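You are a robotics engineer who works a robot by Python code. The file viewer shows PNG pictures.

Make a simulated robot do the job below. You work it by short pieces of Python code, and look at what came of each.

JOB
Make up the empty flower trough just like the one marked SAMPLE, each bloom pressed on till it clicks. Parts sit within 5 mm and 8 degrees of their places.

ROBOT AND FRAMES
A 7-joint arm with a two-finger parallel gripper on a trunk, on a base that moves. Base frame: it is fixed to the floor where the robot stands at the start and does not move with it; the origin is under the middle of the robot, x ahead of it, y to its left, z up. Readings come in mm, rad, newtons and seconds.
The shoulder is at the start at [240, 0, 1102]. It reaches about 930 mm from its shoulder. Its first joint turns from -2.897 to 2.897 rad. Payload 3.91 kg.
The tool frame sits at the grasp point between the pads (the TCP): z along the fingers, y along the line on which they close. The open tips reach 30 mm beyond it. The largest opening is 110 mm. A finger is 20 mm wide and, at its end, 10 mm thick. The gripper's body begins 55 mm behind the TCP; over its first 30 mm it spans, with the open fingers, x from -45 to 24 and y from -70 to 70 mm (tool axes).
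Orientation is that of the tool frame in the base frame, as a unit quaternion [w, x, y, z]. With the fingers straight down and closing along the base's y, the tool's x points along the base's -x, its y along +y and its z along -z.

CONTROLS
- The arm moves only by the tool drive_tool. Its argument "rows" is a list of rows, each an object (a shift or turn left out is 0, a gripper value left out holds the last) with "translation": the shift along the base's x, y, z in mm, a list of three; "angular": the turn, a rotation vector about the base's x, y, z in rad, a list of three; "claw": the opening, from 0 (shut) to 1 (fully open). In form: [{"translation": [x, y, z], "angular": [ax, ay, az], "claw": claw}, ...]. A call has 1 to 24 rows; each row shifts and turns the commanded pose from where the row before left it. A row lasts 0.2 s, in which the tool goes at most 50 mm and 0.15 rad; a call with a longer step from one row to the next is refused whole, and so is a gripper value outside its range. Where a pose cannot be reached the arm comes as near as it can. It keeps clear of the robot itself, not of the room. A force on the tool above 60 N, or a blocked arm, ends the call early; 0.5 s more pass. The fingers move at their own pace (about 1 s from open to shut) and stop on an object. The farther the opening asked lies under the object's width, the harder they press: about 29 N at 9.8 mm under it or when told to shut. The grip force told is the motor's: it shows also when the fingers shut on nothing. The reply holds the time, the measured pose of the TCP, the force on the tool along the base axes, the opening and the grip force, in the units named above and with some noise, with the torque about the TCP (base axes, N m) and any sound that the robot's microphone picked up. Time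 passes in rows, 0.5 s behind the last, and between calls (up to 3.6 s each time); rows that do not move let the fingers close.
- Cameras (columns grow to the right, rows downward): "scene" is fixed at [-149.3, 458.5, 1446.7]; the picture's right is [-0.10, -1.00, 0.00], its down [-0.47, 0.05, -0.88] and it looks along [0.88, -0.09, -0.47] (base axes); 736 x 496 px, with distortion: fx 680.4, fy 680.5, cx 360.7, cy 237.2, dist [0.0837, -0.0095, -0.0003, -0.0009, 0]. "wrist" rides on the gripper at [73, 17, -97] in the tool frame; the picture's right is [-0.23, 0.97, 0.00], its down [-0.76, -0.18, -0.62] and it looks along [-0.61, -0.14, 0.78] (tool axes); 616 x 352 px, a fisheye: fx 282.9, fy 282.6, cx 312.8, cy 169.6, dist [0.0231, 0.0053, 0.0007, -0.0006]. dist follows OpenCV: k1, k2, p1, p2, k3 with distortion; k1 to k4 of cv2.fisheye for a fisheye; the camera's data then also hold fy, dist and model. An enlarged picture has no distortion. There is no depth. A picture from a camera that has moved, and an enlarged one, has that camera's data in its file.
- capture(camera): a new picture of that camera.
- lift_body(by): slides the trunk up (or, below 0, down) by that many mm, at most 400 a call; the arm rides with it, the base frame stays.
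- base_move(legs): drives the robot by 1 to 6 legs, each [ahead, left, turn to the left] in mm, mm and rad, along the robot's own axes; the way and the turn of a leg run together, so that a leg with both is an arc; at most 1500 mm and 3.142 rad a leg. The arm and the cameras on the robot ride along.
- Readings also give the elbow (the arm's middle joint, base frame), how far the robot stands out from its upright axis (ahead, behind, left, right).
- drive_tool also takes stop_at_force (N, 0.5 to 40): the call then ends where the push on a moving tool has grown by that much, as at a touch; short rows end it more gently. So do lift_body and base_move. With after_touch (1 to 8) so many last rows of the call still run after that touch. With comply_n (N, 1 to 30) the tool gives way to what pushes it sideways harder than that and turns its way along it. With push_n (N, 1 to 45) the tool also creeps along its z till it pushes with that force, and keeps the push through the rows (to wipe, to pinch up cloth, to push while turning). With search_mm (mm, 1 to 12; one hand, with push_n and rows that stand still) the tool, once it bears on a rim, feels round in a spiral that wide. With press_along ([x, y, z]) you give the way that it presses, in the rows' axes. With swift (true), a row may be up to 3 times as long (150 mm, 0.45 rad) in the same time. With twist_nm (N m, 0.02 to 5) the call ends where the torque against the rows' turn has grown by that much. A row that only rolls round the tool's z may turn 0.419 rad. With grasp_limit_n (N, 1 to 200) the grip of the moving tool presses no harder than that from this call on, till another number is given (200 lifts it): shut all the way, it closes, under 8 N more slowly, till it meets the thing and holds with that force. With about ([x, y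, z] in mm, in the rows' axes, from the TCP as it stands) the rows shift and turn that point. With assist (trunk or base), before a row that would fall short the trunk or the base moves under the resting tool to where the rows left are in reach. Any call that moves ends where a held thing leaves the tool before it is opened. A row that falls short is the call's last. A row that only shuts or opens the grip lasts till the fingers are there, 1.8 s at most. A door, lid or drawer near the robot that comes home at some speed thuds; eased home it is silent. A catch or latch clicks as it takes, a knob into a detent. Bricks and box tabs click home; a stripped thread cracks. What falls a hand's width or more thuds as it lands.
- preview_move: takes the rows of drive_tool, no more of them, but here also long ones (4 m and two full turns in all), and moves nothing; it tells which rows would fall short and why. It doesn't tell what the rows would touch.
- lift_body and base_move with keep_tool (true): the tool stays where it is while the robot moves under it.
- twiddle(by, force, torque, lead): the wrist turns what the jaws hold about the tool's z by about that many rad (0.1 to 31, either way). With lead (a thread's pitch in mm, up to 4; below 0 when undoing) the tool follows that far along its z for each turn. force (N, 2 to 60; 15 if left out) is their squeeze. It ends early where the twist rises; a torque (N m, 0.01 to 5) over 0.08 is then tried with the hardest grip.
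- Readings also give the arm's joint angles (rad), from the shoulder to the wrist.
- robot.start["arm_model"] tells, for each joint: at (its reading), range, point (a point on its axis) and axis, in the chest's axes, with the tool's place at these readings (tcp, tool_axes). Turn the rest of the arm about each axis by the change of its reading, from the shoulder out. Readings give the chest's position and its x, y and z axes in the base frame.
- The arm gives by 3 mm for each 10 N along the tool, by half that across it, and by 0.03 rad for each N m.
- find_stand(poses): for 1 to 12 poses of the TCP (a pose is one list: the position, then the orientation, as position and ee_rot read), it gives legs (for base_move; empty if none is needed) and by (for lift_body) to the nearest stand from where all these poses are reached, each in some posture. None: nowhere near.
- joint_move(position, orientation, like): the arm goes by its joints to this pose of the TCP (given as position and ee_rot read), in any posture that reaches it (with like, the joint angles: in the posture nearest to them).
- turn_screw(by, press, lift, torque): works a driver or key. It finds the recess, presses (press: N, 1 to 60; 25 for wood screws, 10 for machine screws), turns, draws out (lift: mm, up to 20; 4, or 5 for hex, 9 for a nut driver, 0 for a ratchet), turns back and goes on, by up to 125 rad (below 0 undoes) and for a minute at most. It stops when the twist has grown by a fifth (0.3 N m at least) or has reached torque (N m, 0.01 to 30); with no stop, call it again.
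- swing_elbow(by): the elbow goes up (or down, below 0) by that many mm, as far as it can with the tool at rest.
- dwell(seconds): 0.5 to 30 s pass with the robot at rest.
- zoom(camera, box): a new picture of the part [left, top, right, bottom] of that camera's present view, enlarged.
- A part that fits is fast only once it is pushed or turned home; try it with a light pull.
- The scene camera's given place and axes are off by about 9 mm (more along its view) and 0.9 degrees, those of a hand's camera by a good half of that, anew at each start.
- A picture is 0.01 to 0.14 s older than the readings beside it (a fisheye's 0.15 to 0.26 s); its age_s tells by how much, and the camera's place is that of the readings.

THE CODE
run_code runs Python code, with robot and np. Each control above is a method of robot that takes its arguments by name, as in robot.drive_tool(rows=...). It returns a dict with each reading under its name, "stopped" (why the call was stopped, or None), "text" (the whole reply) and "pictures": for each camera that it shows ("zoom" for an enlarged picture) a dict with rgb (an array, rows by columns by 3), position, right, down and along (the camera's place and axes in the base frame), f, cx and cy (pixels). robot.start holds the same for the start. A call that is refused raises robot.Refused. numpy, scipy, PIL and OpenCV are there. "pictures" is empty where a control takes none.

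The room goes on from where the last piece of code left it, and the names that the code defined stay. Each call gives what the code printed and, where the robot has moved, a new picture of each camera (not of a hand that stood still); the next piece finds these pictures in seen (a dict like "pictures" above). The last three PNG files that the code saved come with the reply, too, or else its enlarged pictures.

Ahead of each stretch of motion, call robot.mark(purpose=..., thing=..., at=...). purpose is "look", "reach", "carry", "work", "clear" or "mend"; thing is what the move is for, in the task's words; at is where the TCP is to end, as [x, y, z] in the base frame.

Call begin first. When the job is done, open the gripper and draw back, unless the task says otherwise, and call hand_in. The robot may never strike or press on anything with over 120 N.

Request:
begin()

```text
The code runs in /workdir/runs/start0.
clock: 0.0
position: [409.6, -253.8, 1084.2]
ee_rot: [0.0, 0.0, 1.0, 0.0]
wrist_force: [-0.5, -0.1, -0.6]
ft_torque: [-0.01, 0.0, 0.0]
opening: 110.0
gripper_force: 0.1
joint angles: [-0.117, 1.613, 0.983, 2.3, 1.121, 1.965, 0.853]
elbow: [602.2, 11.6, 1136.8]
trunk travel left (down, up): [-617.0, 66.0]
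robot x, y, heading: [0.1, 0.7, -0.001]
stands out: [670.0, 340.0, 340.0, 340.0]
chest position: [139.7, 0.2, 1101.1]
chest axes: [[1.0, 0.0, 0.0], [0.0, 1.0, 0.0], [0.0, 0.0, 1.0]]
at 0 s; pictures: scene, wrist
```

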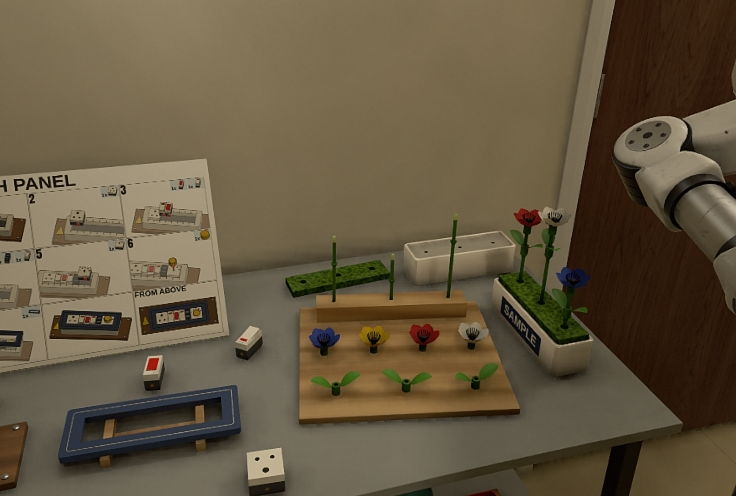

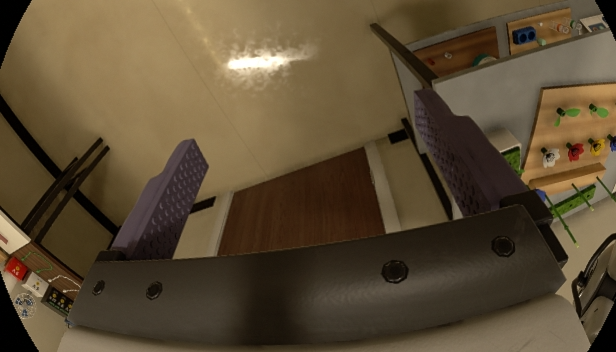

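```python
import pprint
print({k:v for k,v in robot.start.items() if k not in ('pictures',)})
for k,p in robot.start['pictures'].items():
    print(k,{a:b for a,b in p.items() if a!='rgb'})
z1=robot.zoom(camera='scene',box=[470,190,630,390])
z2=robot.zoom(camera='scene',box=[275,200,535,320])
z3=robot.zoom(camera='scene',box=[285,285,535,435])
for z in (z1,z2,z3):
    p=z['pictures']['zoom'];print(p['rgb'].shape,{a:b for a,b in p.items() if a!='rgb'})
print(z1['text'])
```

```text
{'stopped': None, 'text': 'clock: 0.0\nposition: [409.6, -253.8, 1084.2]\nee_rot: [0.0, 0.0, 1.0, 0.0]\nwrist_force: [-0.5, -0.1, -0.6]\nft_torque: [-0.01, 0.0, 0.0]\nopening: 110.0\ngripper_force: 0.1\njoint angles: [-0.117, 1.613, 0.983, 2.3, 1.121, 1.965, 0.853]\nelbow: [602.2, 11.6, 1136.8]\ntrunk travel left (down, up): [-617.0, 66.0]\nrobot x, y, heading: [0.1, 0.7, -0.001]\nstands out: [670.0, 340.0, 340.0, 340.0]\nchest position: [139.7, 0.2, 1101.1]\nchest axes: [[1.0, 0.0, 0.0], [0.0, 1.0, 0.0], [0.0, 0.0, 1.0]]', 'clock': 0.0, 'position': [409.6, -253.8, 1084.2], 'ee_rot': [0.0, 0.0, 1.0, 0.0], 'wrist_force': [-0.5, -0.1, -0.6], 'ft_torque': [-0.01, 0.0, 0.0], 'opening': 110.0, 'gripper_force': 0.1, 'joint angles': [-0.117, 1.613, 0.983, 2.3, 1.121, 1.965, 0.853], 'elbow': [602.2, 11.6, 1136.8], 'trunk travel left (down, up)': [-617.0, 66.0], 'robot x, y, heading': [0.1, 0.7, -0.001], 'stands out': [670.0, 340.0, 340.0, 340.0], 'chest position': [139.7, 0.2, 1101.1], 'chest axes': [[1.0, 0.0, 0.0], [0.0, 1.0, 0.0], [0.0, 0.0, 1.0]], 'arm_model': {'at': [-0.11711, 1.61216, 0.98262, 2.30122, 1.12102, 1.96594, 0.85364], 'range': [[-2.86234, 2.86234], [-1.15192, 2.16421], [-2.56563, 2.56563], [0.03491, 2.56563], [-2.86234, 2.86234], [-2.00713, 2.00713], [-3.00197, 3.00197]], 'point': [[100.0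, 0.0, 100.0], [100.0, 0.0, 0.0], [207.2, 12.6, 4.5], [459.9, 12.8, 34.5], [417.8, -83.8, 93.0], [269.3, -254.0, 187.3], [269.3, -254.0, 117.3]], 'axis': [[0.0, 0.0, -1.0], [0.1168, -0.9932, 0.0], [0.9923, 0.1167, 0.0414], [0.099, -0.547, -0.8313], [-0.6066, -0.6954, 0.3853], [0.7534, -0.6575, -0.0005], [-0.0006, 0.0001, -1.0]], 'slides': [False, False, False, False, False, False, False], 'tcp': [269.2, -254.0, -17.7], 'tool_axes': [[-1.0, 0.0004, 0.0006], [0.0004, 1.0, 0.0001], [-0.0006, 0.0001, -1.0]]}}
scene {'position': array([-149.3,  458.5, 1446.7]), 'right': array([-0.0977, -0.9952,  0.    ]), 'down': array([-0.4666,  0.0458, -0.8833]), 'along': array([ 0.8791, -0.0863, -0.4688]), 'f': 680.4, 'cx': 360.7, 'cy': 237.2, 'fy': 680.5, 'dist': array([ 0.0837, -0.0095, -0.0003, -0.0009,  0.    ]), 'model': 'radial', 'age_s': 0.046}
wrist {'position': array([ 335.1, -237.5, 1180.7]), 'right': array([0.2267, 0.974 , 0.0024]), 'down': array([ 0.7608, -0.1786,  0.6239]), 'along': array([ 0.6082, -0.1398, -0.7814]), 'f': 282.9, 'cx': 312.8, 'cy': 169.6, 'fy': 282.6, 'dist': array([ 0.0231,  0.0053,  0.0007, -0.0006]), 'model': 'fisheye', 'age_s': 0.232}
(499, 736, 3) {'position': array([-149.3,  458.5, 1446.7]), 'right': array([-0.0977, -0.9952,  0.    ]), 'down': array([-0.4666,  0.0458, -0.8833]), 'along': array([ 0.8791, -0.0863, -0.4688]), 'f': 1707.3, 'cx': -102.4, 'cy': 118.0, 'age_s': 0.046}
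(499, 736, 3) {'position': array([-149.3,  458.5, 1446.7]), 'right': array([-0.0977, -0.9952,  0.    ]), 'down': array([-0.4666,  0.0458, -0.8833]), 'along': array([ 0.8791, -0.0863, -0.4688]), 'f': 1933.8, 'cx': 242.9, 'cy': 184.9, 'age_s': 0.046}
(499, 736, 3) {'position': array([-149.3,  458.5, 1446.7]), 'right': array([-0.0977, -0.9952,  0.    ]), 'down': array([-0.4666,  0.0458, -0.8833]), 'along': array([ 0.8791, -0.0863, -0.4688]), 'f': 2011.4, 'cx': 223.2, 'cy': -111.1, 'age_s': 0.046}
2.51 times; it has an f, cx and cy of its own
at 0 s; pictures: 002_zoom.png, 003_zoom.png, 004_zoom.png
```

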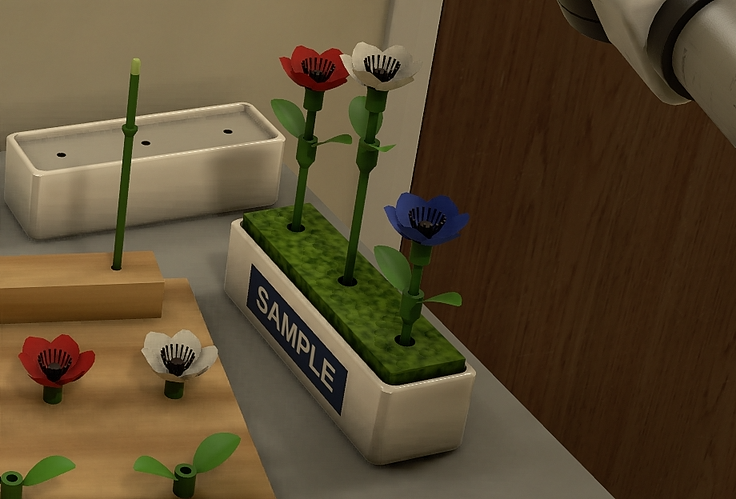

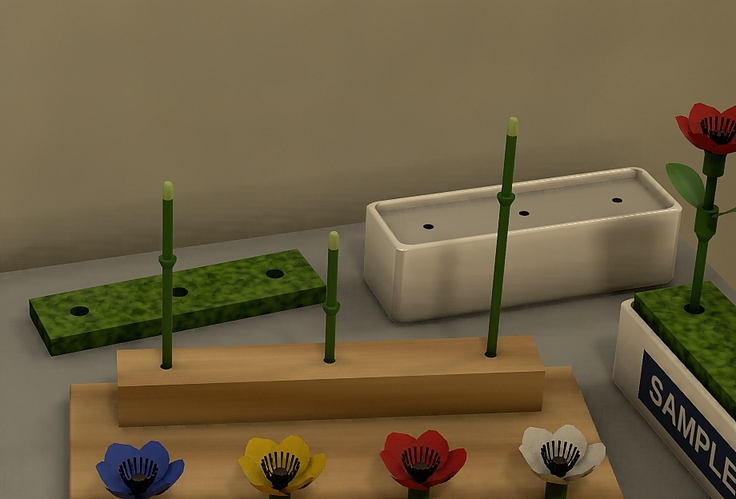

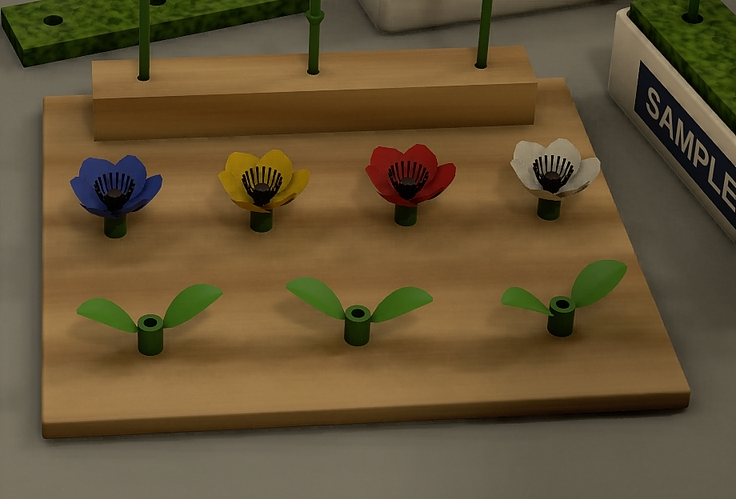

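```python
from PIL import Image
import cv2
Z={}
def zm(name,cam,box):
    z=robot.zoom(camera=cam,box=box); p=z['pictures']['zoom']; Z[name]=p
    print(name,z['text'],p['f'],p['cx'],p['cy']); return p
zm('s_top','scene',[490,200,610,282]);
zm('s_bot','scene',[510,258,630,340]);
zm('trough','scene',[398,210,522,294]);
```

```text
s_top 6.11 times; it has an f, cx and cy of its own 4156.2 -779.8 226.3
s_bot 6.11 times; it has an f, cx and cy of its own 4156.2 -898.7 -125.6
trough 5.95 times; it has an f, cx and cy of its own 4049.8 -221.2 161.6
at 0 s; pictures: 005_zoom.png, 006_zoom.png, 007_zoom.png
```

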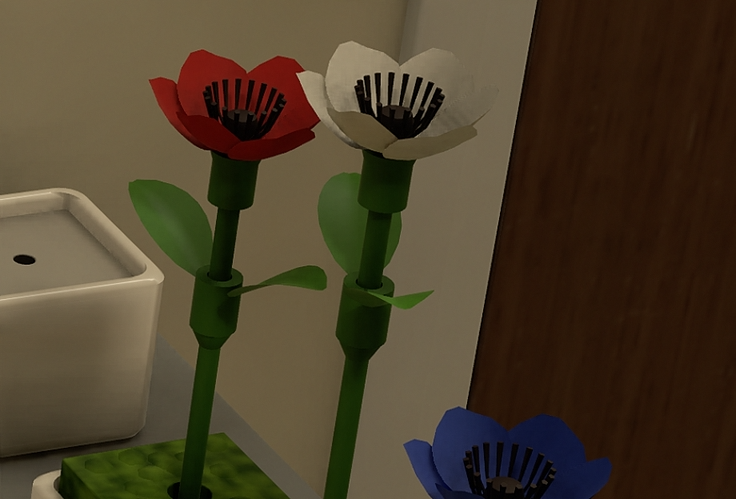

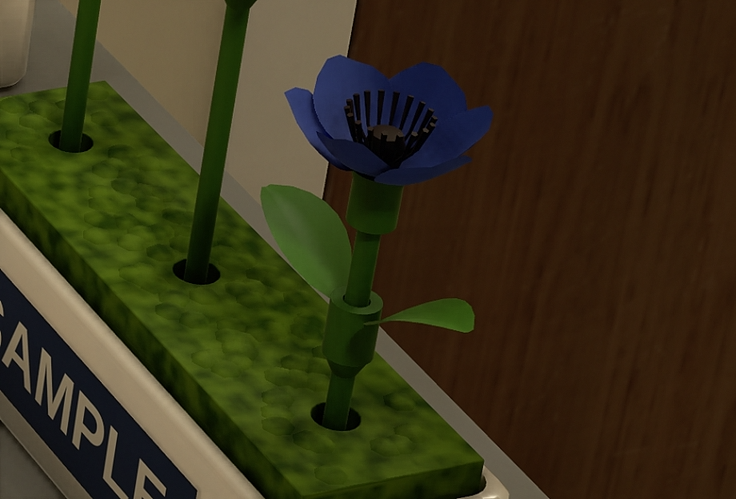

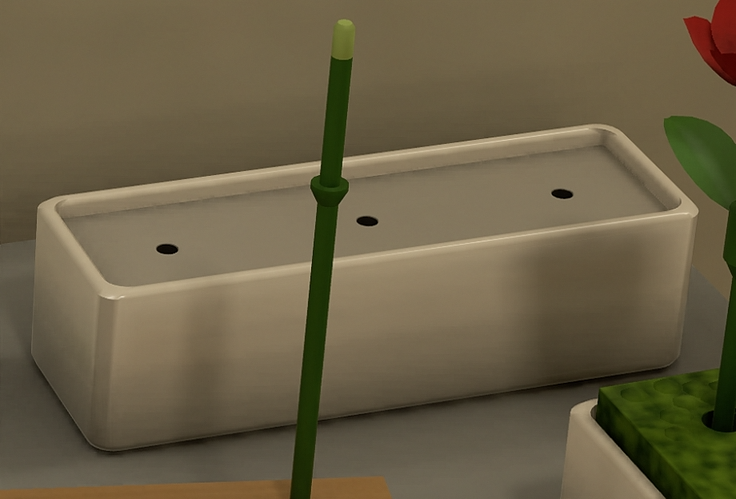

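```python
zm('mat','scene',[278,228,402,312]);
zm('leaves','scene',[300,315,440,410]);
zm('w0','wrist',[476,70,616,260]);
```

```text
mat 5.94 times; it has an f, cx and cy of its own 4044.3 490.5 54.7
leaves 5.27 times; it has an f, cx and cy of its own 3583.3 319.0 -407.6
w0 1.85 times; it has an f, cx and cy of its own 523.3 -337.3 324.1
at 0 s; pictures: 008_zoom.png, 009_zoom.png, 010_zoom.png
```

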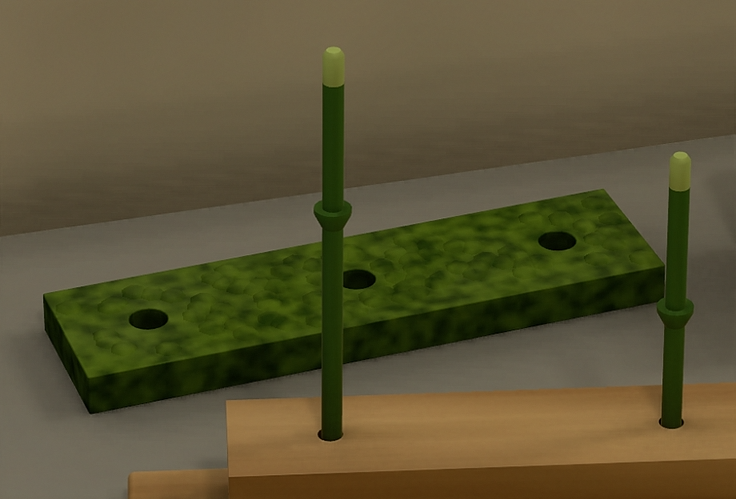

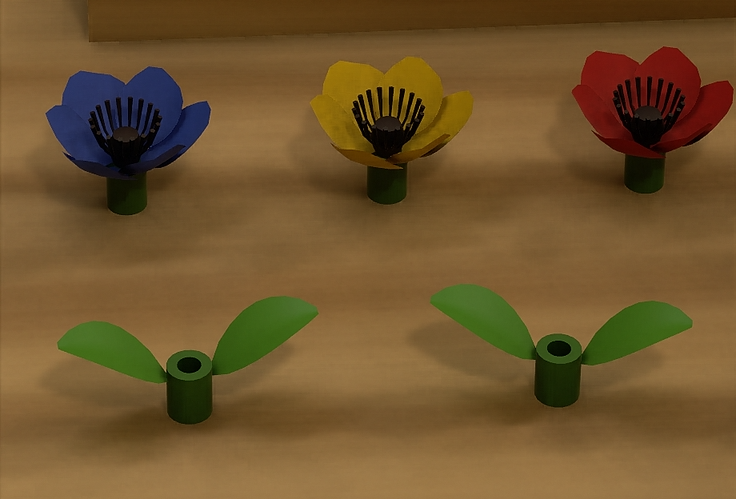

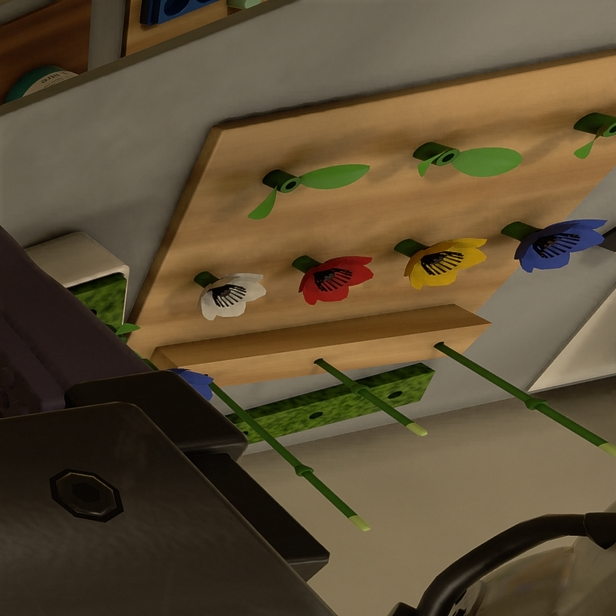

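```python
def ray(p,u,v):
    if 'dist' in p and p.get('model'):
        K=np.array([[p['f'],0,p['cx']],[0,p.get('fy',p['f']),p['cy']],[0,0,1.]])
        pt=np.array([[[u,v]]],float)
        if p['model']=='fisheye': x,y=cv2.fisheye.undistortPoints(pt,K,np.array(p['dist']))[0,0]
        else: x,y=cv2.undistortPoints(pt,K,np.array(p['dist']))[0,0]
    else: x,y=(u-p['cx'])/p['f'],(v-p['cy'])/p['f']
    d=x*np.array(p['right'])+y*np.array(p['down'])+np.array(p['along'])
    return np.array(p['position'],float),d/np.linalg.norm(d)
def tri(*obs):
    A=np.zeros((3,3));b=np.zeros(3);rs=[ray(*o) for o in obs]
    for o,d in rs:
        M=np.eye(3)-np.outer(d,d);A+=M;b+=M@o
    X=np.linalg.solve(A,b)
    return X,[float(np.linalg.norm(np.cross(X-o,d)).round(2)) for o,d in rs]
def onz(p,u,v,z):
    o,d=ray(p,u,v);return o+d*(z-o[2])/d[2]
def proj(p,X):
    X=np.atleast_2d(np.array(X,float))-np.array(p['position'])
    c=np.stack([X@p['right'],X@p['down'],X@p['along']],1)
    if p.get('model'):
        K=np.array([[p['f'],0,p['cx']],[0,p.get('fy',p['f']),p['cy']],[0,0,1.]])
        if p['model']=='fisheye': r=cv2.fisheye.projectPoints(c[:,None,:],np.zeros(3),np.zeros(3),K,np.array(p['dist']))[0][:,0]
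        else: r=cv2.projectPoints(c[:,None,:],np.zeros(3),np.zeros(3),K,np.array(p['dist']))[0][:,0]
        return r
    return np.stack([c[:,0]/c[:,2]*p['f']+p['cx'],c[:,1]/c[:,2]*p['f']+p['cy']],1)
np.set_printoptions(precision=2,suppress=True)
print({a:b for a,b in Z['w0'].items() if a!='rgb'})
for n,a,b in [('short tip',('mat',680,155),(425,433)),('short base',('mat',671,423),(319,362)),('med base',('mat',330,435),(439,345)),('tall tip',('trough',343,22),(367,528)),('leaf2',('leaves',558,348),(446,157)),('mat mid',('mat',357,279),(316,415)),('mat left',('mat',148,319),(394,394)),('block corner',('mat',227,401),(490,322))]:
    print(n,tri((Z[a[0]],a[1],a[2]),(Z['w0'],*b)))
```

```text
{'position': array([ 335.1, -237.5, 1180.7]), 'right': array([0.23, 0.97, 0.  ]), 'down': array([ 0.76, -0.18,  0.62]), 'along': array([ 0.61, -0.14, -0.78]), 'f': 523.3, 'cx': -337.3, 'cy': 324.1, 'age_s': 0.232}
short tip (array([819.35, 310.51, 895.23]), [0.57, 0.57])
short base (array([821.54, 310.77, 805.18]), [0.68, 0.68])
med base (array([821.48, 409.21, 806.69]), [1.3, 1.3])
tall tip (array([824.39, 208.36, 963.42]), [0.79, 0.79])
leaf2 (array([620.28, 315.25, 791.02]), [3.52, 3.52])
mat mid (array([953.16, 392.84, 778.13]), [1.75, 1.75])
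mat left (array([933.9 , 459.63, 778.34]), [2.36, 2.36])
block corner (array([805.5 , 437.32, 816.46]), [13.04, 13.04])
at 0 s; pictures: none, as the robot has not moved
```

```python
def vert(p,top,bot,zbot):
    B=onz(p,*bot,zbot); o,d=ray(p,*top)
    t=np.dot(B[:2]-o[:2],d[:2])/np.dot(d[:2],d[:2]); return B,o+t*d
zt=763
print('mat corner',vert(Z['mat'],(88,378),(91,413),zt))
for uv in [(43,294),(88,378),(664,266),(603,189),(148,319),(357,279),(557,241)]: print(uv,onz(Z['mat'],*uv,777))
print('trough corner',vert(Z['trough'],(108,296),(103,449),zt))
for uv in [(167,249),(367,221),(562,194)]: print(uv,onz(Z['trough'],*uv,815))
print('stems')
for n,t,c,b in [('mat',(333,49),(332,208),(330,435)),('mat',(680,155),(676,306),(671,423))]:
    print(vert(Z[n],t,b,805),vert(Z[n],c,b,805)[1])
print('leaf',vert(Z['leaves'],(189,364),(190,410),775),vert(Z['leaves'],(558,348),(557,394),775))
print('bloom',vert(Z['leaves'],(124,134),(127,202),775),vert(Z['leaves'],(648,112),(644,181),775))
for uv in [(71,141),(197,271),(336,415)]: print(uv,onz(Z['s_bot'],*uv,829))
S=robot.start['pictures']['scene']
for uv in [(682,425),(330,494),(560,268),(230,274),(0,372)]: print(uv,onz(S,*uv,zt))
for uv in [(301,418),(519,408),(300,309),(478,303)]: print(uv,onz(S,*uv,775))
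zm('leaves2','scene',[400,310,530,400]);
zm('wide','scene',[0,100,736,496]);
```

```text
mat corner (array([909.78, 478.58, 763.  ]), array([909.78, 478.91, 775.81]))
(43, 294) [958.98 492.6  777.  ]
(88, 378) [907.9  478.87 777.  ]
(664, 266) [956.83 293.85 777.  ]
(603, 189) [1008.1  307.3  777. ]
(148, 319) [940.59 459.74 777.  ]
(357, 279) [958.42 392.66 777.  ]
(557, 241) [975.87 326.33 777.  ]
trough corner (array([928.91, 249.18, 763.  ]), array([929.02, 249.71, 818.98]))
(167, 249) [963.82 224.51 815.  ]
(367, 221) [975.84 156.69 815.  ]
(562, 194) [987.64  88.93 815.  ]
stems
(array([826.4 , 409.08, 805.  ]), array([826.23, 405.94, 930.48])) [826.3  407.13 880.35]
(array([823.05, 310.65, 805.  ]), array([822.95, 310.01, 893.84])) [822.96 310.07 844.59]
leaf (array([628.43, 418.4 , 775.  ]), array([628.43, 418.4 , 791.44])) (array([625.04, 315.21, 775.  ]), array([625.08, 315.44, 791.48]))
bloom (array([724.09, 431.18, 775.  ]), array([724.1 , 431.44, 800.36])) (array([719.02, 273.54, 775.  ]), array([719.  , 273.44, 800.85]))
(71, 141) [822.14  87.55 829.  ]
(197, 271) [754.01  73.98 829.  ]
(336, 415) [686.08  60.6  829.  ]
(682, 425) [534.97 -57.58 763.  ]
(330, 494) [458.15 437.14 763.  ]
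(560, 268) [966.15 -44.19 763.  ]
(230, 274) [1006.05  599.66  763.  ]
(0, 372) [748.1  925.48 763.  ]
(301, 418) [582.12 470.45 775.  ]
(519, 408) [573.03 161.46 775.  ]
(300, 309) [853.32 467.04 775.  ]
(478, 303) [841.69 151.74 775.  ]
leaves2 5.57 times; it has an f, cx and cy of its own 3788.8 -209.9 -403.2
wide 1.02 times; it has an f, cx and cy of its own 696.2 360.4 235.6
at 0 s; pictures: 011_zoom.png, 012_zoom.png
```

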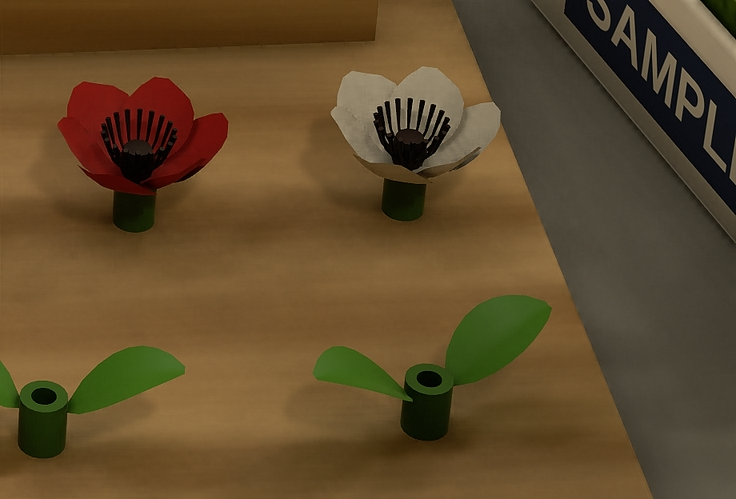

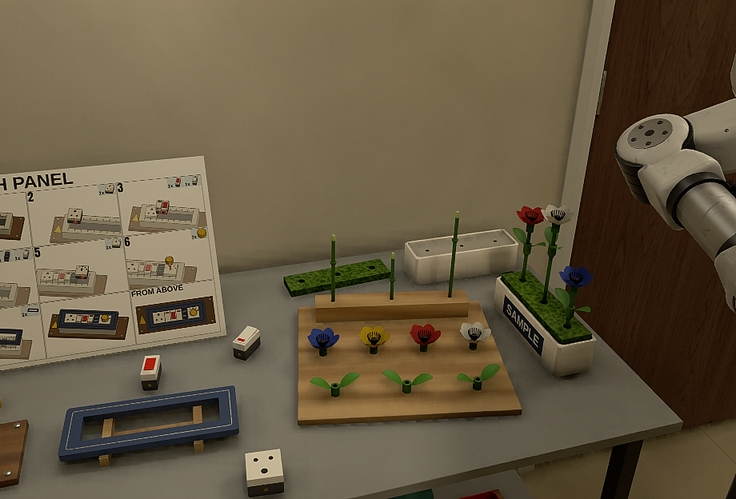

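```python
zm('wfloor','wrist',[170,10,470,230]);
zm('sfloor','scene',[500,340,736,496]);
zm('sarm','scene',[560,40,736,330]);
from scipy.spatial.transform import Rotation as Rot
def Ryaw(psi):
    a=np.radians(psi);return np.array([[-np.cos(a),-np.sin(a),0],[-np.sin(a),np.cos(a),0],[0,0,-1.]])
def quat(R):
    q=Rot.from_matrix(R).as_quat();return [float(q[3]),float(q[0]),float(q[1]),float(q[2])]
def Rq(q): return Rot.from_quat([q[1],q[2],q[3],q[0]]).as_matrix()
poses=[[958,393,800]+quat(Ryaw(-75)),[958,393,950]+quat(Ryaw(-75)),[976,157,850]+quat(Ryaw(-80)),[976,157,1060]+quat(Ryaw(-80)),[988,89,1000]+quat(Ryaw(-80)),[625,215,808]+quat(Ryaw(-60)),[628,418,808]+quat(Ryaw(-80)),[720,195,825]+quat(Ryaw(-80))]
r=robot.find_stand(poses=poses);print(r)
```

```text
wfloor 1.66 times; it has an f, cx and cy of its own 470.3 289.7 417.0
sfloor 3.21 times; it has an f, cx and cy of its own 2185.3 -441.5 -321.5
sarm 1.74 times; it has an f, cx and cy of its own 1185.1 74.5 338.8
{'stopped': None, 'text': 'legs: [[150.0, 75.0, 0.0]]\nby: 0.0', 'legs': [[150.0, 75.0, 0.0]], 'by': 0.0, 'pictures': {}}
at 0 s; pictures: scene, wrist, 013_zoom.png, 014_zoom.png, 015_zoom.png
```

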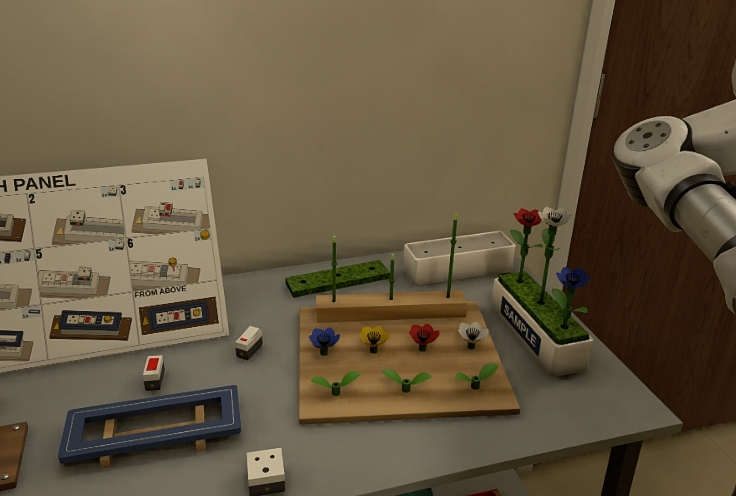

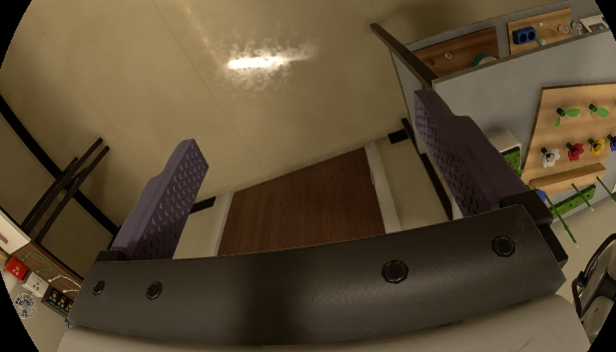

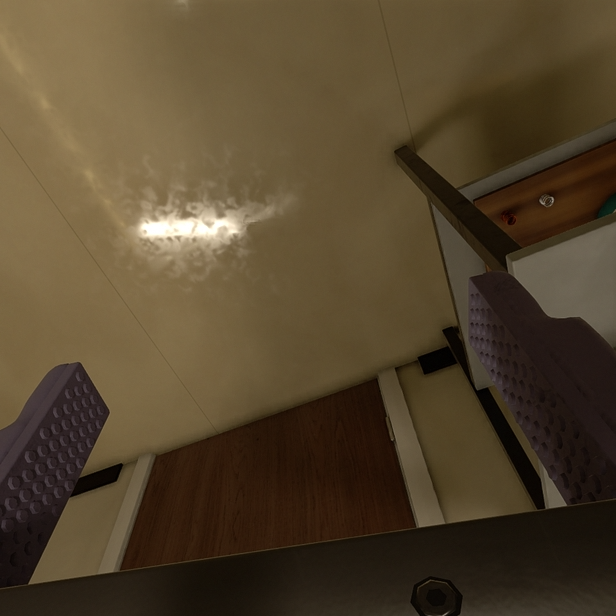

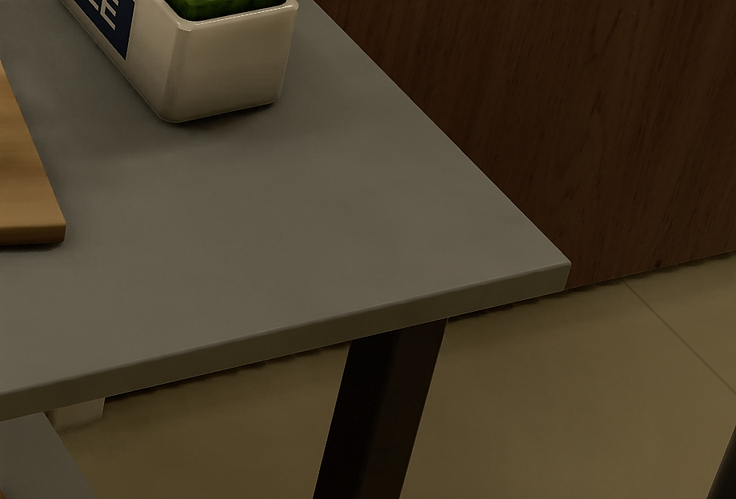

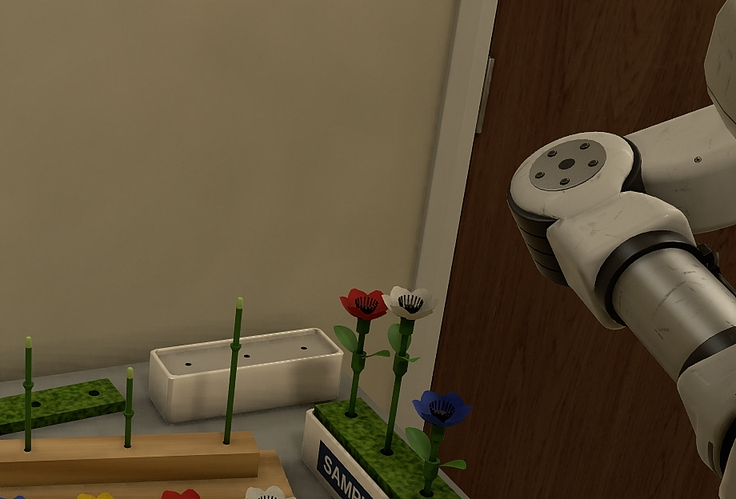

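```python
n=np.array([0.988,0.153,0])
for uv in [(157,454),(376,378),(418,359),(122,464),(450,330),(402,148)]:
    X=onz(Z['wfloor'],*uv,0);print('w',uv,X,X@n)
for uv in [(105,398),(736,252)]:
    X=onz(Z['sfloor'],*uv,0);print('s',uv,X,X@n)
print('table corner',tri((Z['sfloor'],570,263),(Z['wfloor'],512,262)))
for uv in [(0,236),(736,134)]:
    X=onz(Z['mat'],*uv,763);print('back',X,X@n)
for uv in [(570,263),(0,393)]:
    X=onz(Z['sfloor'],*uv,763);print('front',X,X@n)
AM=robot.start['arm_model']
def fk(q,chest):
    R=np.eye(3);t=np.zeros(3);pts=[]
    for i in range(7):
        p=np.array(AM['point'][i]);a=np.array(AM['axis'][i]);a=a/np.linalg.norm(a)
        pts.append(R@p+t+chest)
        Ri=Rot.from_rotvec(a*(q[i]-AM['at'][i])).as_matrix()
        t=R@(p-Ri@p)+t;R=R@Ri
    return R@np.array(AM['tcp'])+t+chest,R@np.array(AM['tool_axes']).T,np.array(pts)
from scipy.optimize import least_squares
RNG=np.array(AM['range'])
def ik(P,R,q0,chest):
    def f(q):
        p,r,_=fk(q,chest);return np.r_[p-P,300*Rot.from_matrix(r@R.T).as_rotvec(),2*(q-q0)]
    s=least_squares(f,np.clip(q0,RNG[:,0]+1e-3,RNG[:,1]-1e-3),bounds=(RNG[:,0],RNG[:,1]));return s.x,np.linalg.norm(s.fun[:6])
def simpath(way,q,chest):
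    for (P0,a0),(P1,a1) in zip(way[:-1],way[1:]):
        e=0
        for s in np.linspace(0,1,15)[1:]:
            q,err=ik(np.array(P0)*(1-s)+np.array(P1)*s,Ryaw(a0*(1-s)+a1*s),q,chest);e=max(e,err)
        print(P1,a1,q,round(e,1),'elbow',fk(q,chest)[2][3])
    return q
q0=np.array(robot.start['joint angles']);ch=np.array([280,75,1101.])
for ps in (-75,105):
    simpath([([550,-179,1084],0),([958,393,1000],ps),([958,393,800],ps),([958,393,900],ps),([976,157,900],ps-5),([976,157,850],ps-5),([823,310,1000],ps-5),([988,89,900],ps-5),([625,215,1000],ps-5),([625,215,808],ps-5),([976,157,1060],ps-5)],q0,ch)
```

```text
w (157, 454) [1308.16 -928.01    0.  ] 1150.4790462460921
w (376, 378) [1167.01 -161.3     0.  ] 1128.325455125993
w (418, 359) [1128.33  -33.85    0.  ] 1109.6084813284851
w (122, 464) [ 1324.71 -1065.67     0.  ] 1145.7689580436102
w (450, 330) [1052.92   59.29    0.  ] 1049.3556202898
w (402, 148) [570.86 -35.2    0.  ] 558.6274144489844
s (105, 398) [1185.83 -151.13    0.  ] 1148.479214691853
s (736, 252) [1304.41 -802.18    0.  ] 1166.0244992296962
table corner (array([543.26, -69.01, 750.97]), [5.53, 5.53])
back [1020.73  507.52  763.  ] 1086.1345986604413
back [1065.9   253.42  763.  ] 1091.8789656433742
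front [538.3 -60.  763. ] 522.6604785123376
front [488.56 212.68 763.  ] 515.2347422750279
[958, 393, 1000] -75 [-0.99  2.16  2.57  1.72  2.2   0.14  3.  ] 251.2 elbow [ 569.1   327.65 1277.88]
[958, 393, 800] -75 [-0.96  2.05  2.57  1.79  2.17  0.33  3.  ] 243.3 elbow [ 586.01  337.9  1240.02]
[958, 393, 900] -75 [-0.98  2.16  2.57  1.82  2.15  0.26  3.  ] 204.0 elbow [ 572.57  325.02 1277.88]
[976, 157, 900] -80 [-0.68  2.16  2.37  1.93  1.8   0.59  3.  ] 201.2 elbow [ 638.83  251.96 1281.48]
[976, 157, 850] -80 [-0.56  2.16  2.57  1.89  1.8   0.43  3.  ] 168.7 elbow [ 657.21  225.83 1277.88]
[823, 310, 1000] -80 [-1.34  2.16  1.93  2.34  1.95  0.92  3.  ] 222.8 elbow [ 482.34  364.56 1292.22]
[988, 89, 900] -80 [-0.58  2.16  2.31  1.9   1.67  0.67  3.  ] 215.5 elbow [ 655.69  222.94 1282.63]
[625, 215, 1000] -80 [-1.32  1.47  1.06  2.57  1.16  2.01  3.  ] 155.5 elbow [ 498.47  416.39 1083.75]
[625, 215, 808] -80 [-1.17  2.16  2.48  2.57  2.2   0.65  3.  ] 140.6 elbow [ 521.77  356.05 1279.29]
[976, 157, 1060] -80 [-0.8   1.56  1.15  1.82  1.57  2.01  3.  ] 221.0 elbow [ 653.67  311.36 1111.95]
[958, 393, 1000] 105 [-0.97  1.58  1.25  0.99  1.74  1.84  1.32] 0.0 elbow [ 609.78  354.08 1115.04]
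[958, 393, 800] 105 [-1.    1.31  1.39  0.99  1.89  1.57  1.34] 0.0 elbow [ 598.99  349.69 1014.56]
[958, 393, 900] 105 [-1.01  1.44  1.32  1.04  1.81  1.71  1.31] 0.0 elbow [ 600.45  359.15 1061.75]
[976, 157, 900] 100 [-0.8   1.39  1.33  1.37  1.8   1.76  0.87] 0.0 elbow [ 652.21  306.43 1044.22]
[976, 157, 850] 100 [-0.81  1.33  1.39  1.36  1.85  1.7   0.88] 0.0 elbow [ 647.59  304.53 1019.79]
[823, 310, 1000] 100 [-1.31  1.44  1.19  1.76  1.63  1.97  0.98] 0.0 elbow [ 504.35  413.16 1068.33]
[988, 89, 900] 100 [-0.67  1.4   1.34  1.34  1.79  1.75  0.77] 0.0 elbow [ 680.05  270.06 1048.04]
[625, 215, 1000] 100 [-1.65  1.37  1.11  2.48  1.32  2.01  0.56] 0.0 elbow [ 384.12  432.41 1045.09]
[625, 215, 808] 100 [-1.86  1.15  1.77  2.5   1.98  1.79  0.77] 0.0 elbow [319.32 397.28 948.25]
[976, 157, 1060] 100 [-0.74  1.63  1.2   1.26  1.63  1.94  0.88] 0.0 elbow [ 666.54  293.04 1136.19]
at 0 s; pictures: none, as the robot has not moved
```

```python
zm('block','scene',[380,245,504,329]);
zm('s_all','scene',[470,270,630,385]);
robot.mark(purpose='reach',thing='moss mat',at=[574,-153,1084])
r=robot.base_move(legs=[[133,26,0.153]]);print(r['text'])
for k,p in r['pictures'].items(): print(k,p['position'])
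```

```text
block 5.95 times; it has an f, cx and cy of its own 4049.8 -114.6 -46.3
s_all 4.36 times; it has an f, cx and cy of its own 2966.6 -449.3 -141.5
clock: 1.6
position: [570.2, -153.1, 1084.0]
ee_rot: [-0.001, -0.078, 0.997, 0.0]
wrist_force: [1.3, -0.1, -0.8]
ft_torque: [-0.01, 0.0, 0.03]
opening: 110.0
gripper_force: 0.1
joint angles: [-0.117, 1.613, 0.983, 2.3, 1.121, 1.965, 0.853]
elbow: [716.1, 140.5, 1135.3]
trunk travel left (down, up): [-617.0, 66.0]
robot x, y, heading: [127.6, 35.7, 0.162]
stands out: [670.0, 340.0, 340.0, 340.0]
chest position: [263.9, 57.9, 1101.8]
chest axes: [[0.9881, 0.1539, -0.0003], [-0.1539, 0.9881, -0.0002], [0.0003, 0.0002, 1.0]]
at 2 s; pictures: scene, wrist, 018_zoom.png, 019_zoom.png
```

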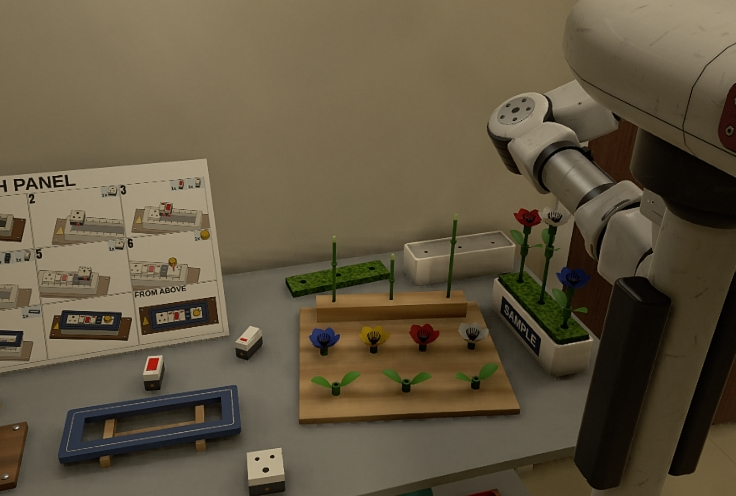

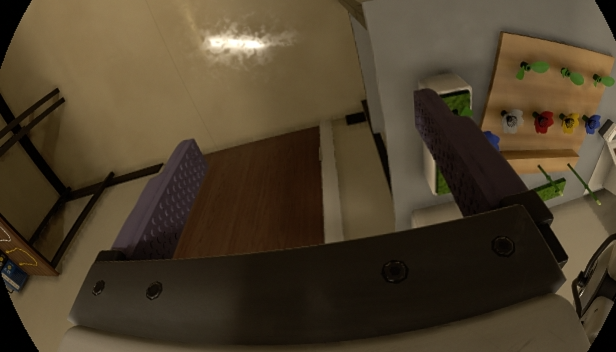

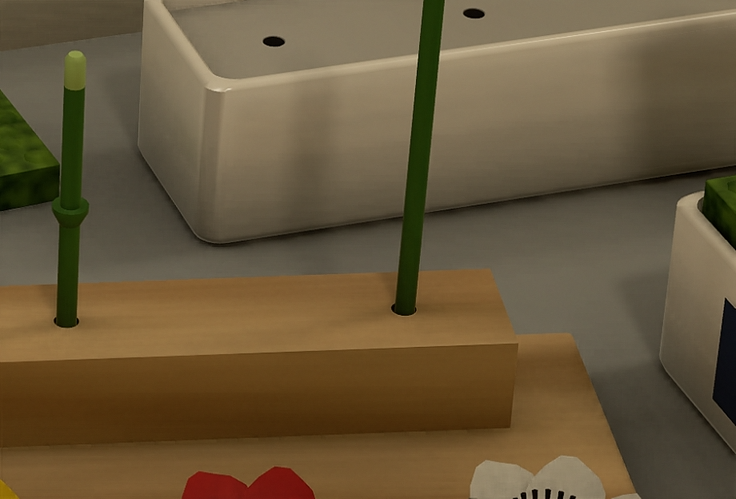

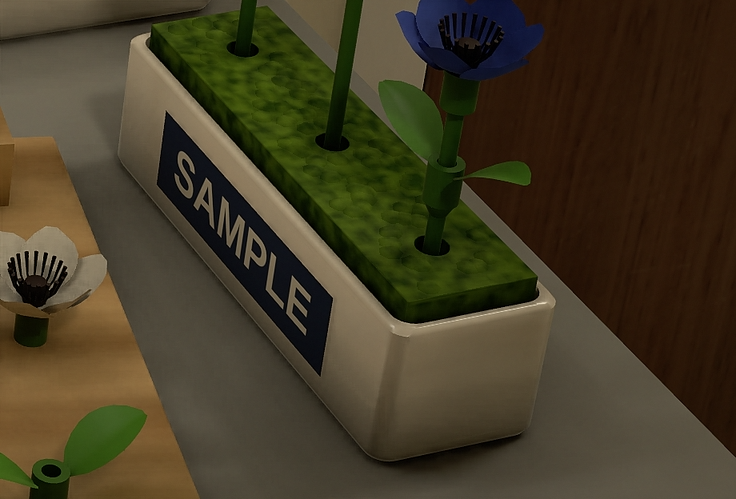

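```python
for i in range(5):
    c=robot.capture(camera='wrist');p=c['pictures']['wrist'];print(list(c.keys()),p['position'],np.round(p['along'],4).tolist())
print(c['text'])
zm('w1','wrist',[470,20,616,220]);
print(Z['w1']['position'])
def rows_to(P0,R0,P1,R1,claw=None,step=45,ang=0.14,ease=True):
    d=np.array(P1,float)-np.array(P0,float);w=Rot.from_matrix(R1@R0.T).as_rotvec()
    n=int(max(1,np.ceil(np.linalg.norm(d)/step),np.ceil(np.linalg.norm(w)/ang)))
    out=[]
    for i in range(n):
        row={'translation':(d/n).tolist(),'angular':(w/n).tolist()}
        if claw is not None: row['claw']=claw
        out.append(row)
    return out
last=r
P0=np.array(r['position']);R0=Rq(r['ee_rot'])
rows=rows_to(P0,R0,[745,30,1085],Ryaw(75))+rows_to([745,30,1085],Ryaw(75),[958,330,1030],Ryaw(105))
print(len(rows));pv=robot.preview_move(rows=rows);print(pv)
```

```text
['stopped', 'text', 'taken', 'pictures'] [ 494.3 -147.2 1180.8] [0.6201, -0.046, -0.7831]
['stopped', 'text', 'taken', 'pictures'] [ 494.3 -147.2 1180.8] [0.6201, -0.046, -0.7831]
['stopped', 'text', 'taken', 'pictures'] [ 494.3 -147.2 1180.8] [0.6201, -0.046, -0.7831]
['stopped', 'text', 'taken', 'pictures'] [ 494.3 -147.2 1180.8] [0.6201, -0.046, -0.7831]
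['stopped', 'text', 'taken', 'pictures'] [ 494.3 -147.2 1180.8] [0.6201, -0.046, -0.7831]
taken
w1 0.90 times; it has an f, cx and cy of its own 253.3 72.7 542.9
[ 494.3 -147.2 1180.8]
18
{'stopped': None, 'text': 'every row is in reach', 'every row is in reach': '', 'pictures': {}}
at 2 s; pictures: scene, wrist, 027_zoom.png
```

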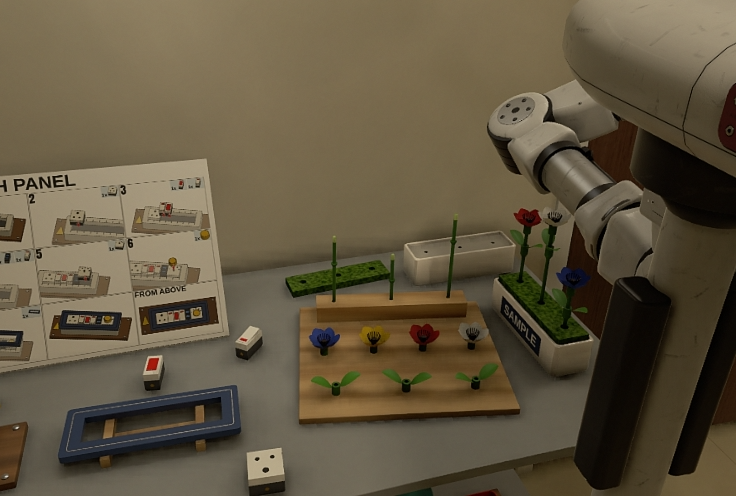

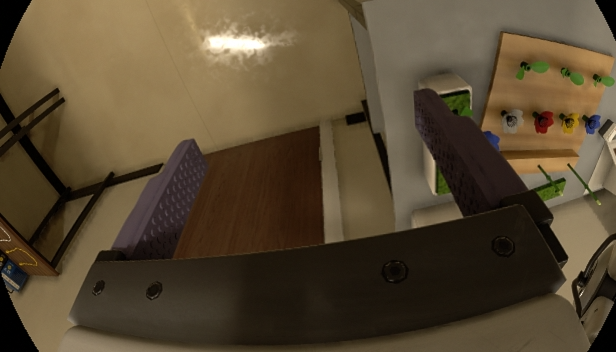

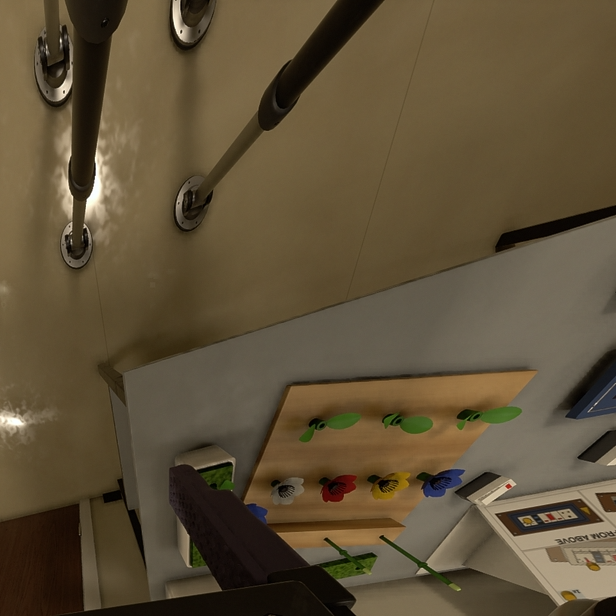

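```python
LOG=[]
def drive(rows,show=True,**kw):
    global last
    r=robot.drive_tool(rows=rows,**kw);last=r;LOG.append({k:v for k,v in r.items() if k!='pictures'})
    if show: brief(r)
    return r
def yaw_of(R): return np.degrees(np.arctan2(-R[0,1],R[1,1]))
def brief(r):
    R=Rq(r['ee_rot'])
    skip=('clock','position','ee_rot','wrist_force','ft_torque','opening','gripper_force','joint angles','elbow','trunk travel','robot x','stands out','chest')
    extra=[l for l in r['text'].split('\n') if not l.startswith(skip)]
    print('t',r['clock'],'P',r['position'],'yaw %.1f'%yaw_of(R),'z',np.round(R[:,2],3).tolist(),'F',r['wrist_force'],'T',r['ft_torque'],'open',r['opening'],'g',r['gripper_force'],'elbow',r['elbow'],'stopped',r['stopped'],extra)
def cur(): return np.array(last['position'],float),Rq(last['ee_rot'])
robot.mark(purpose='reach',thing='moss mat',at=[958,393,798])
r=drive(rows_to(*cur(),[755,6,1085],Ryaw(70),step=35));print(r['joint angles'],r['chest position'])
```

```text
t 4.0 P [755.8, 6.6, 1085.4] yaw 69.8 z [0.0, 0.0, -1.0] F [-0.5, -0.8, 0.4] T [-0.02, -0.01, 0.02] open 110.0 g 0.1 elbow [595.8, 322.7, 1217.1] stopped None ["joints allow a turn about the tool's z of: [2.269, -3.84]"]
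[-0.761, 1.868, 1.229, 2.026, 1.15, 1.731, 0.724] [264.2, 57.9, 1101.5]
at 4 s; pictures: scene, wrist
```

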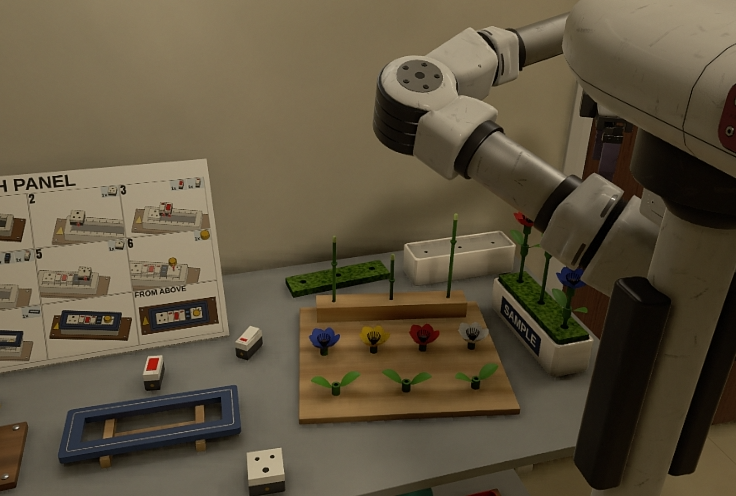

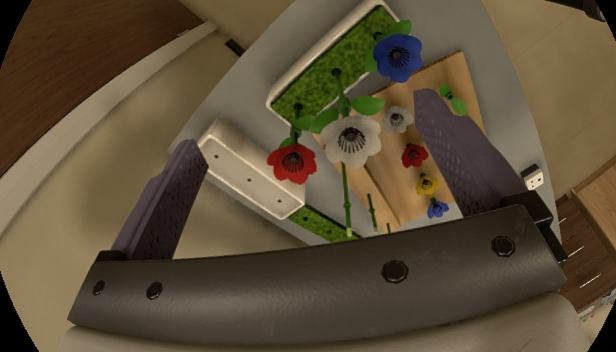

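```python
zm('a_rw','wrist',[265,70,390,190]);
zm('a_blue','wrist',[335,0,435,90]);
zm('a_trough','wrist',[190,112,310,228]);
```

```text
a_rw 4.65 times; it has an f, cx and cy of its own 1315.6 233.2 506.2
a_blue 4.93 times; it has an f, cx and cy of its own 1395.5 -112.4 1015.8
a_trough 4.75 times; it has an f, cx and cy of its own 1345.1 629.0 305.4
at 4 s; pictures: 032_zoom.png, 033_zoom.png, 034_zoom.png
```

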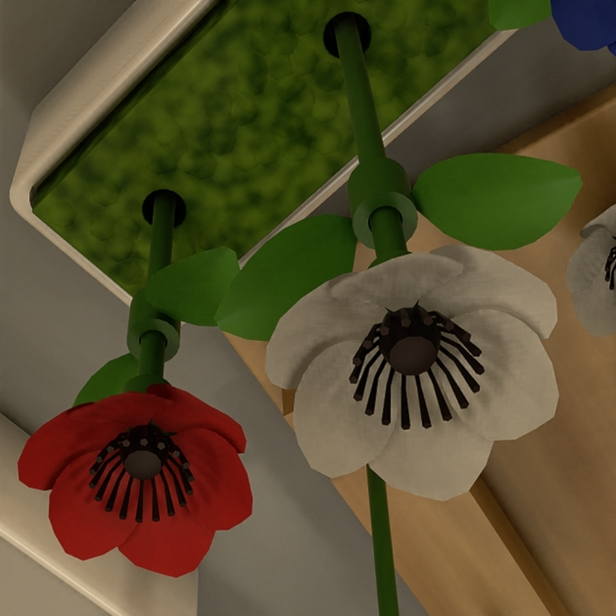

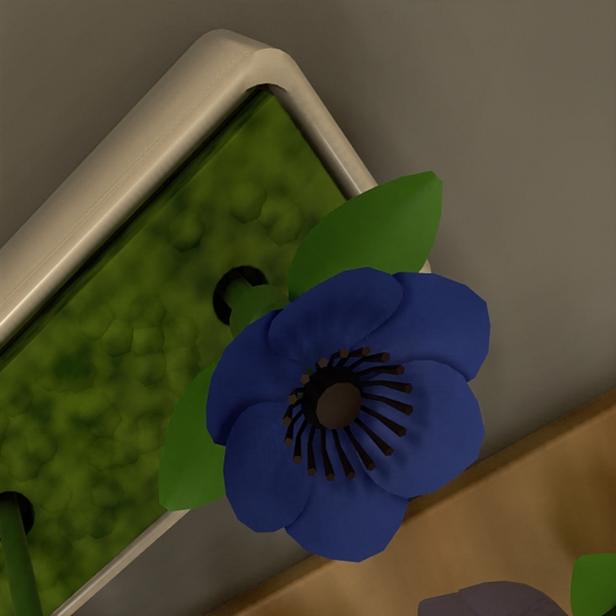

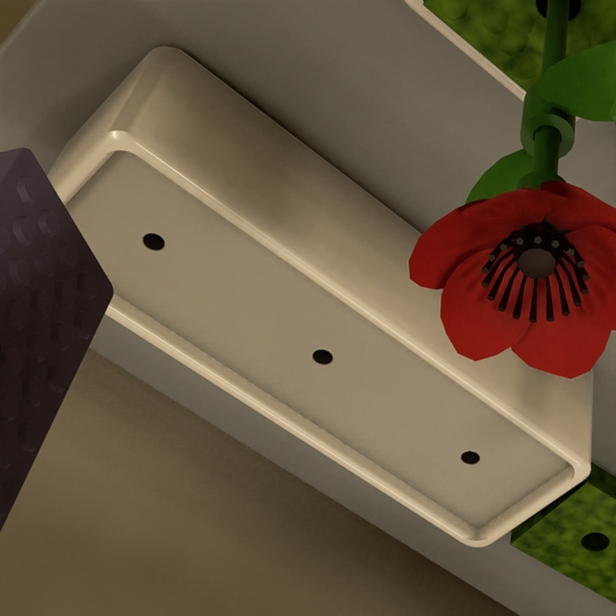

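```python
zm('a_blooms','wrist',[335,100,465,240]);
zm('a_white','wrist',[315,85,390,172]);
zm('a_all','wrist',[170,60,470,250]);
```

```text
a_blooms 3.91 times; it has an f, cx and cy of its own 1106.6 -70.1 305.8
a_white 6.72 times; it has an f, cx and cy of its own 1901.8 27.0 599.7
a_all 1.77 times; it has an f, cx and cy of its own 501.5 290.0 340.2
at 4 s; pictures: 035_zoom.png, 036_zoom.png, 037_zoom.png
```

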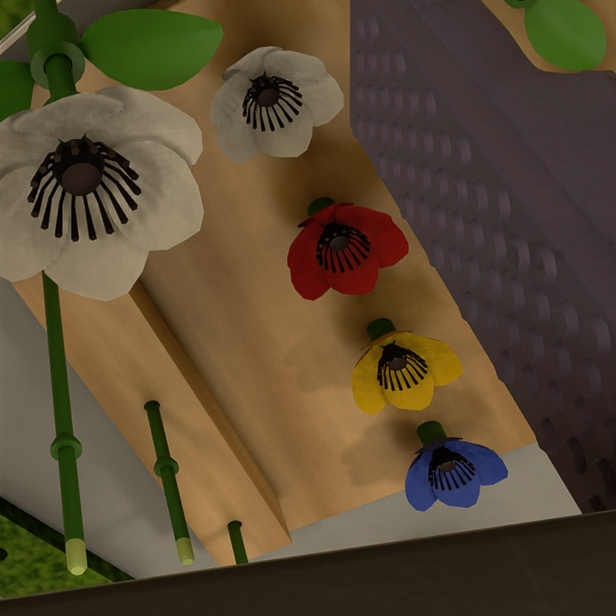

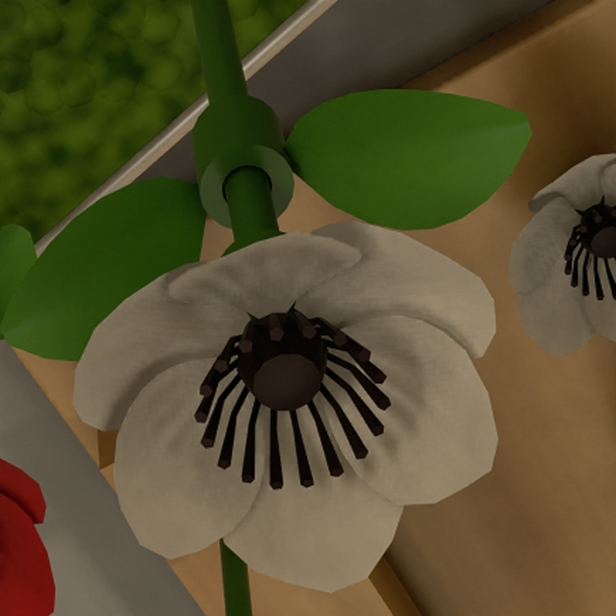

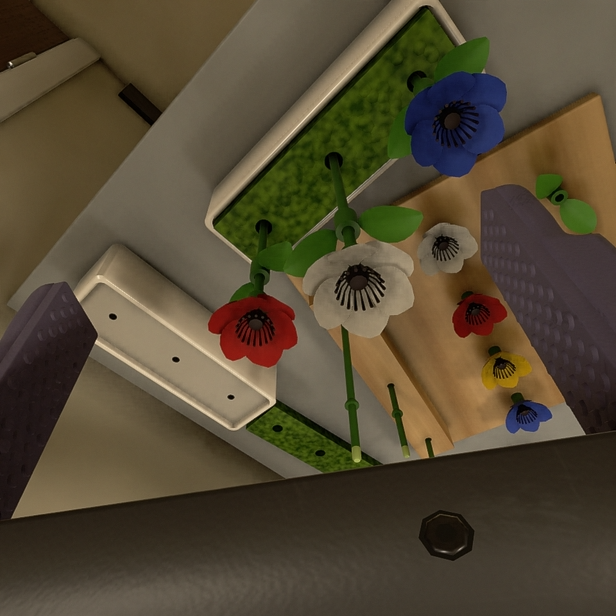

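```python
r=drive(rows_to(*cur(),[925,135,1040],Ryaw(92),step=35));print(r['joint angles'],r['chest position'])
```

```text
t 5.9 P [922.5, 134.4, 1040.5] yaw 91.9 z [-0.007, -0.002, -1.0] F [0.0, 0.0, -0.2] T [0.01, 0.0, -0.01] open 110.0 g 0.0 elbow [614.5, 318.5, 1187.7] stopped None ["joints allow a turn about the tool's z of: [2.094, -4.014]"]
[-0.712, 1.796, 1.447, 1.471, 1.354, 1.716, 0.902] [264.2, 58.0, 1101.5]
at 6 s; pictures: scene, wrist
```

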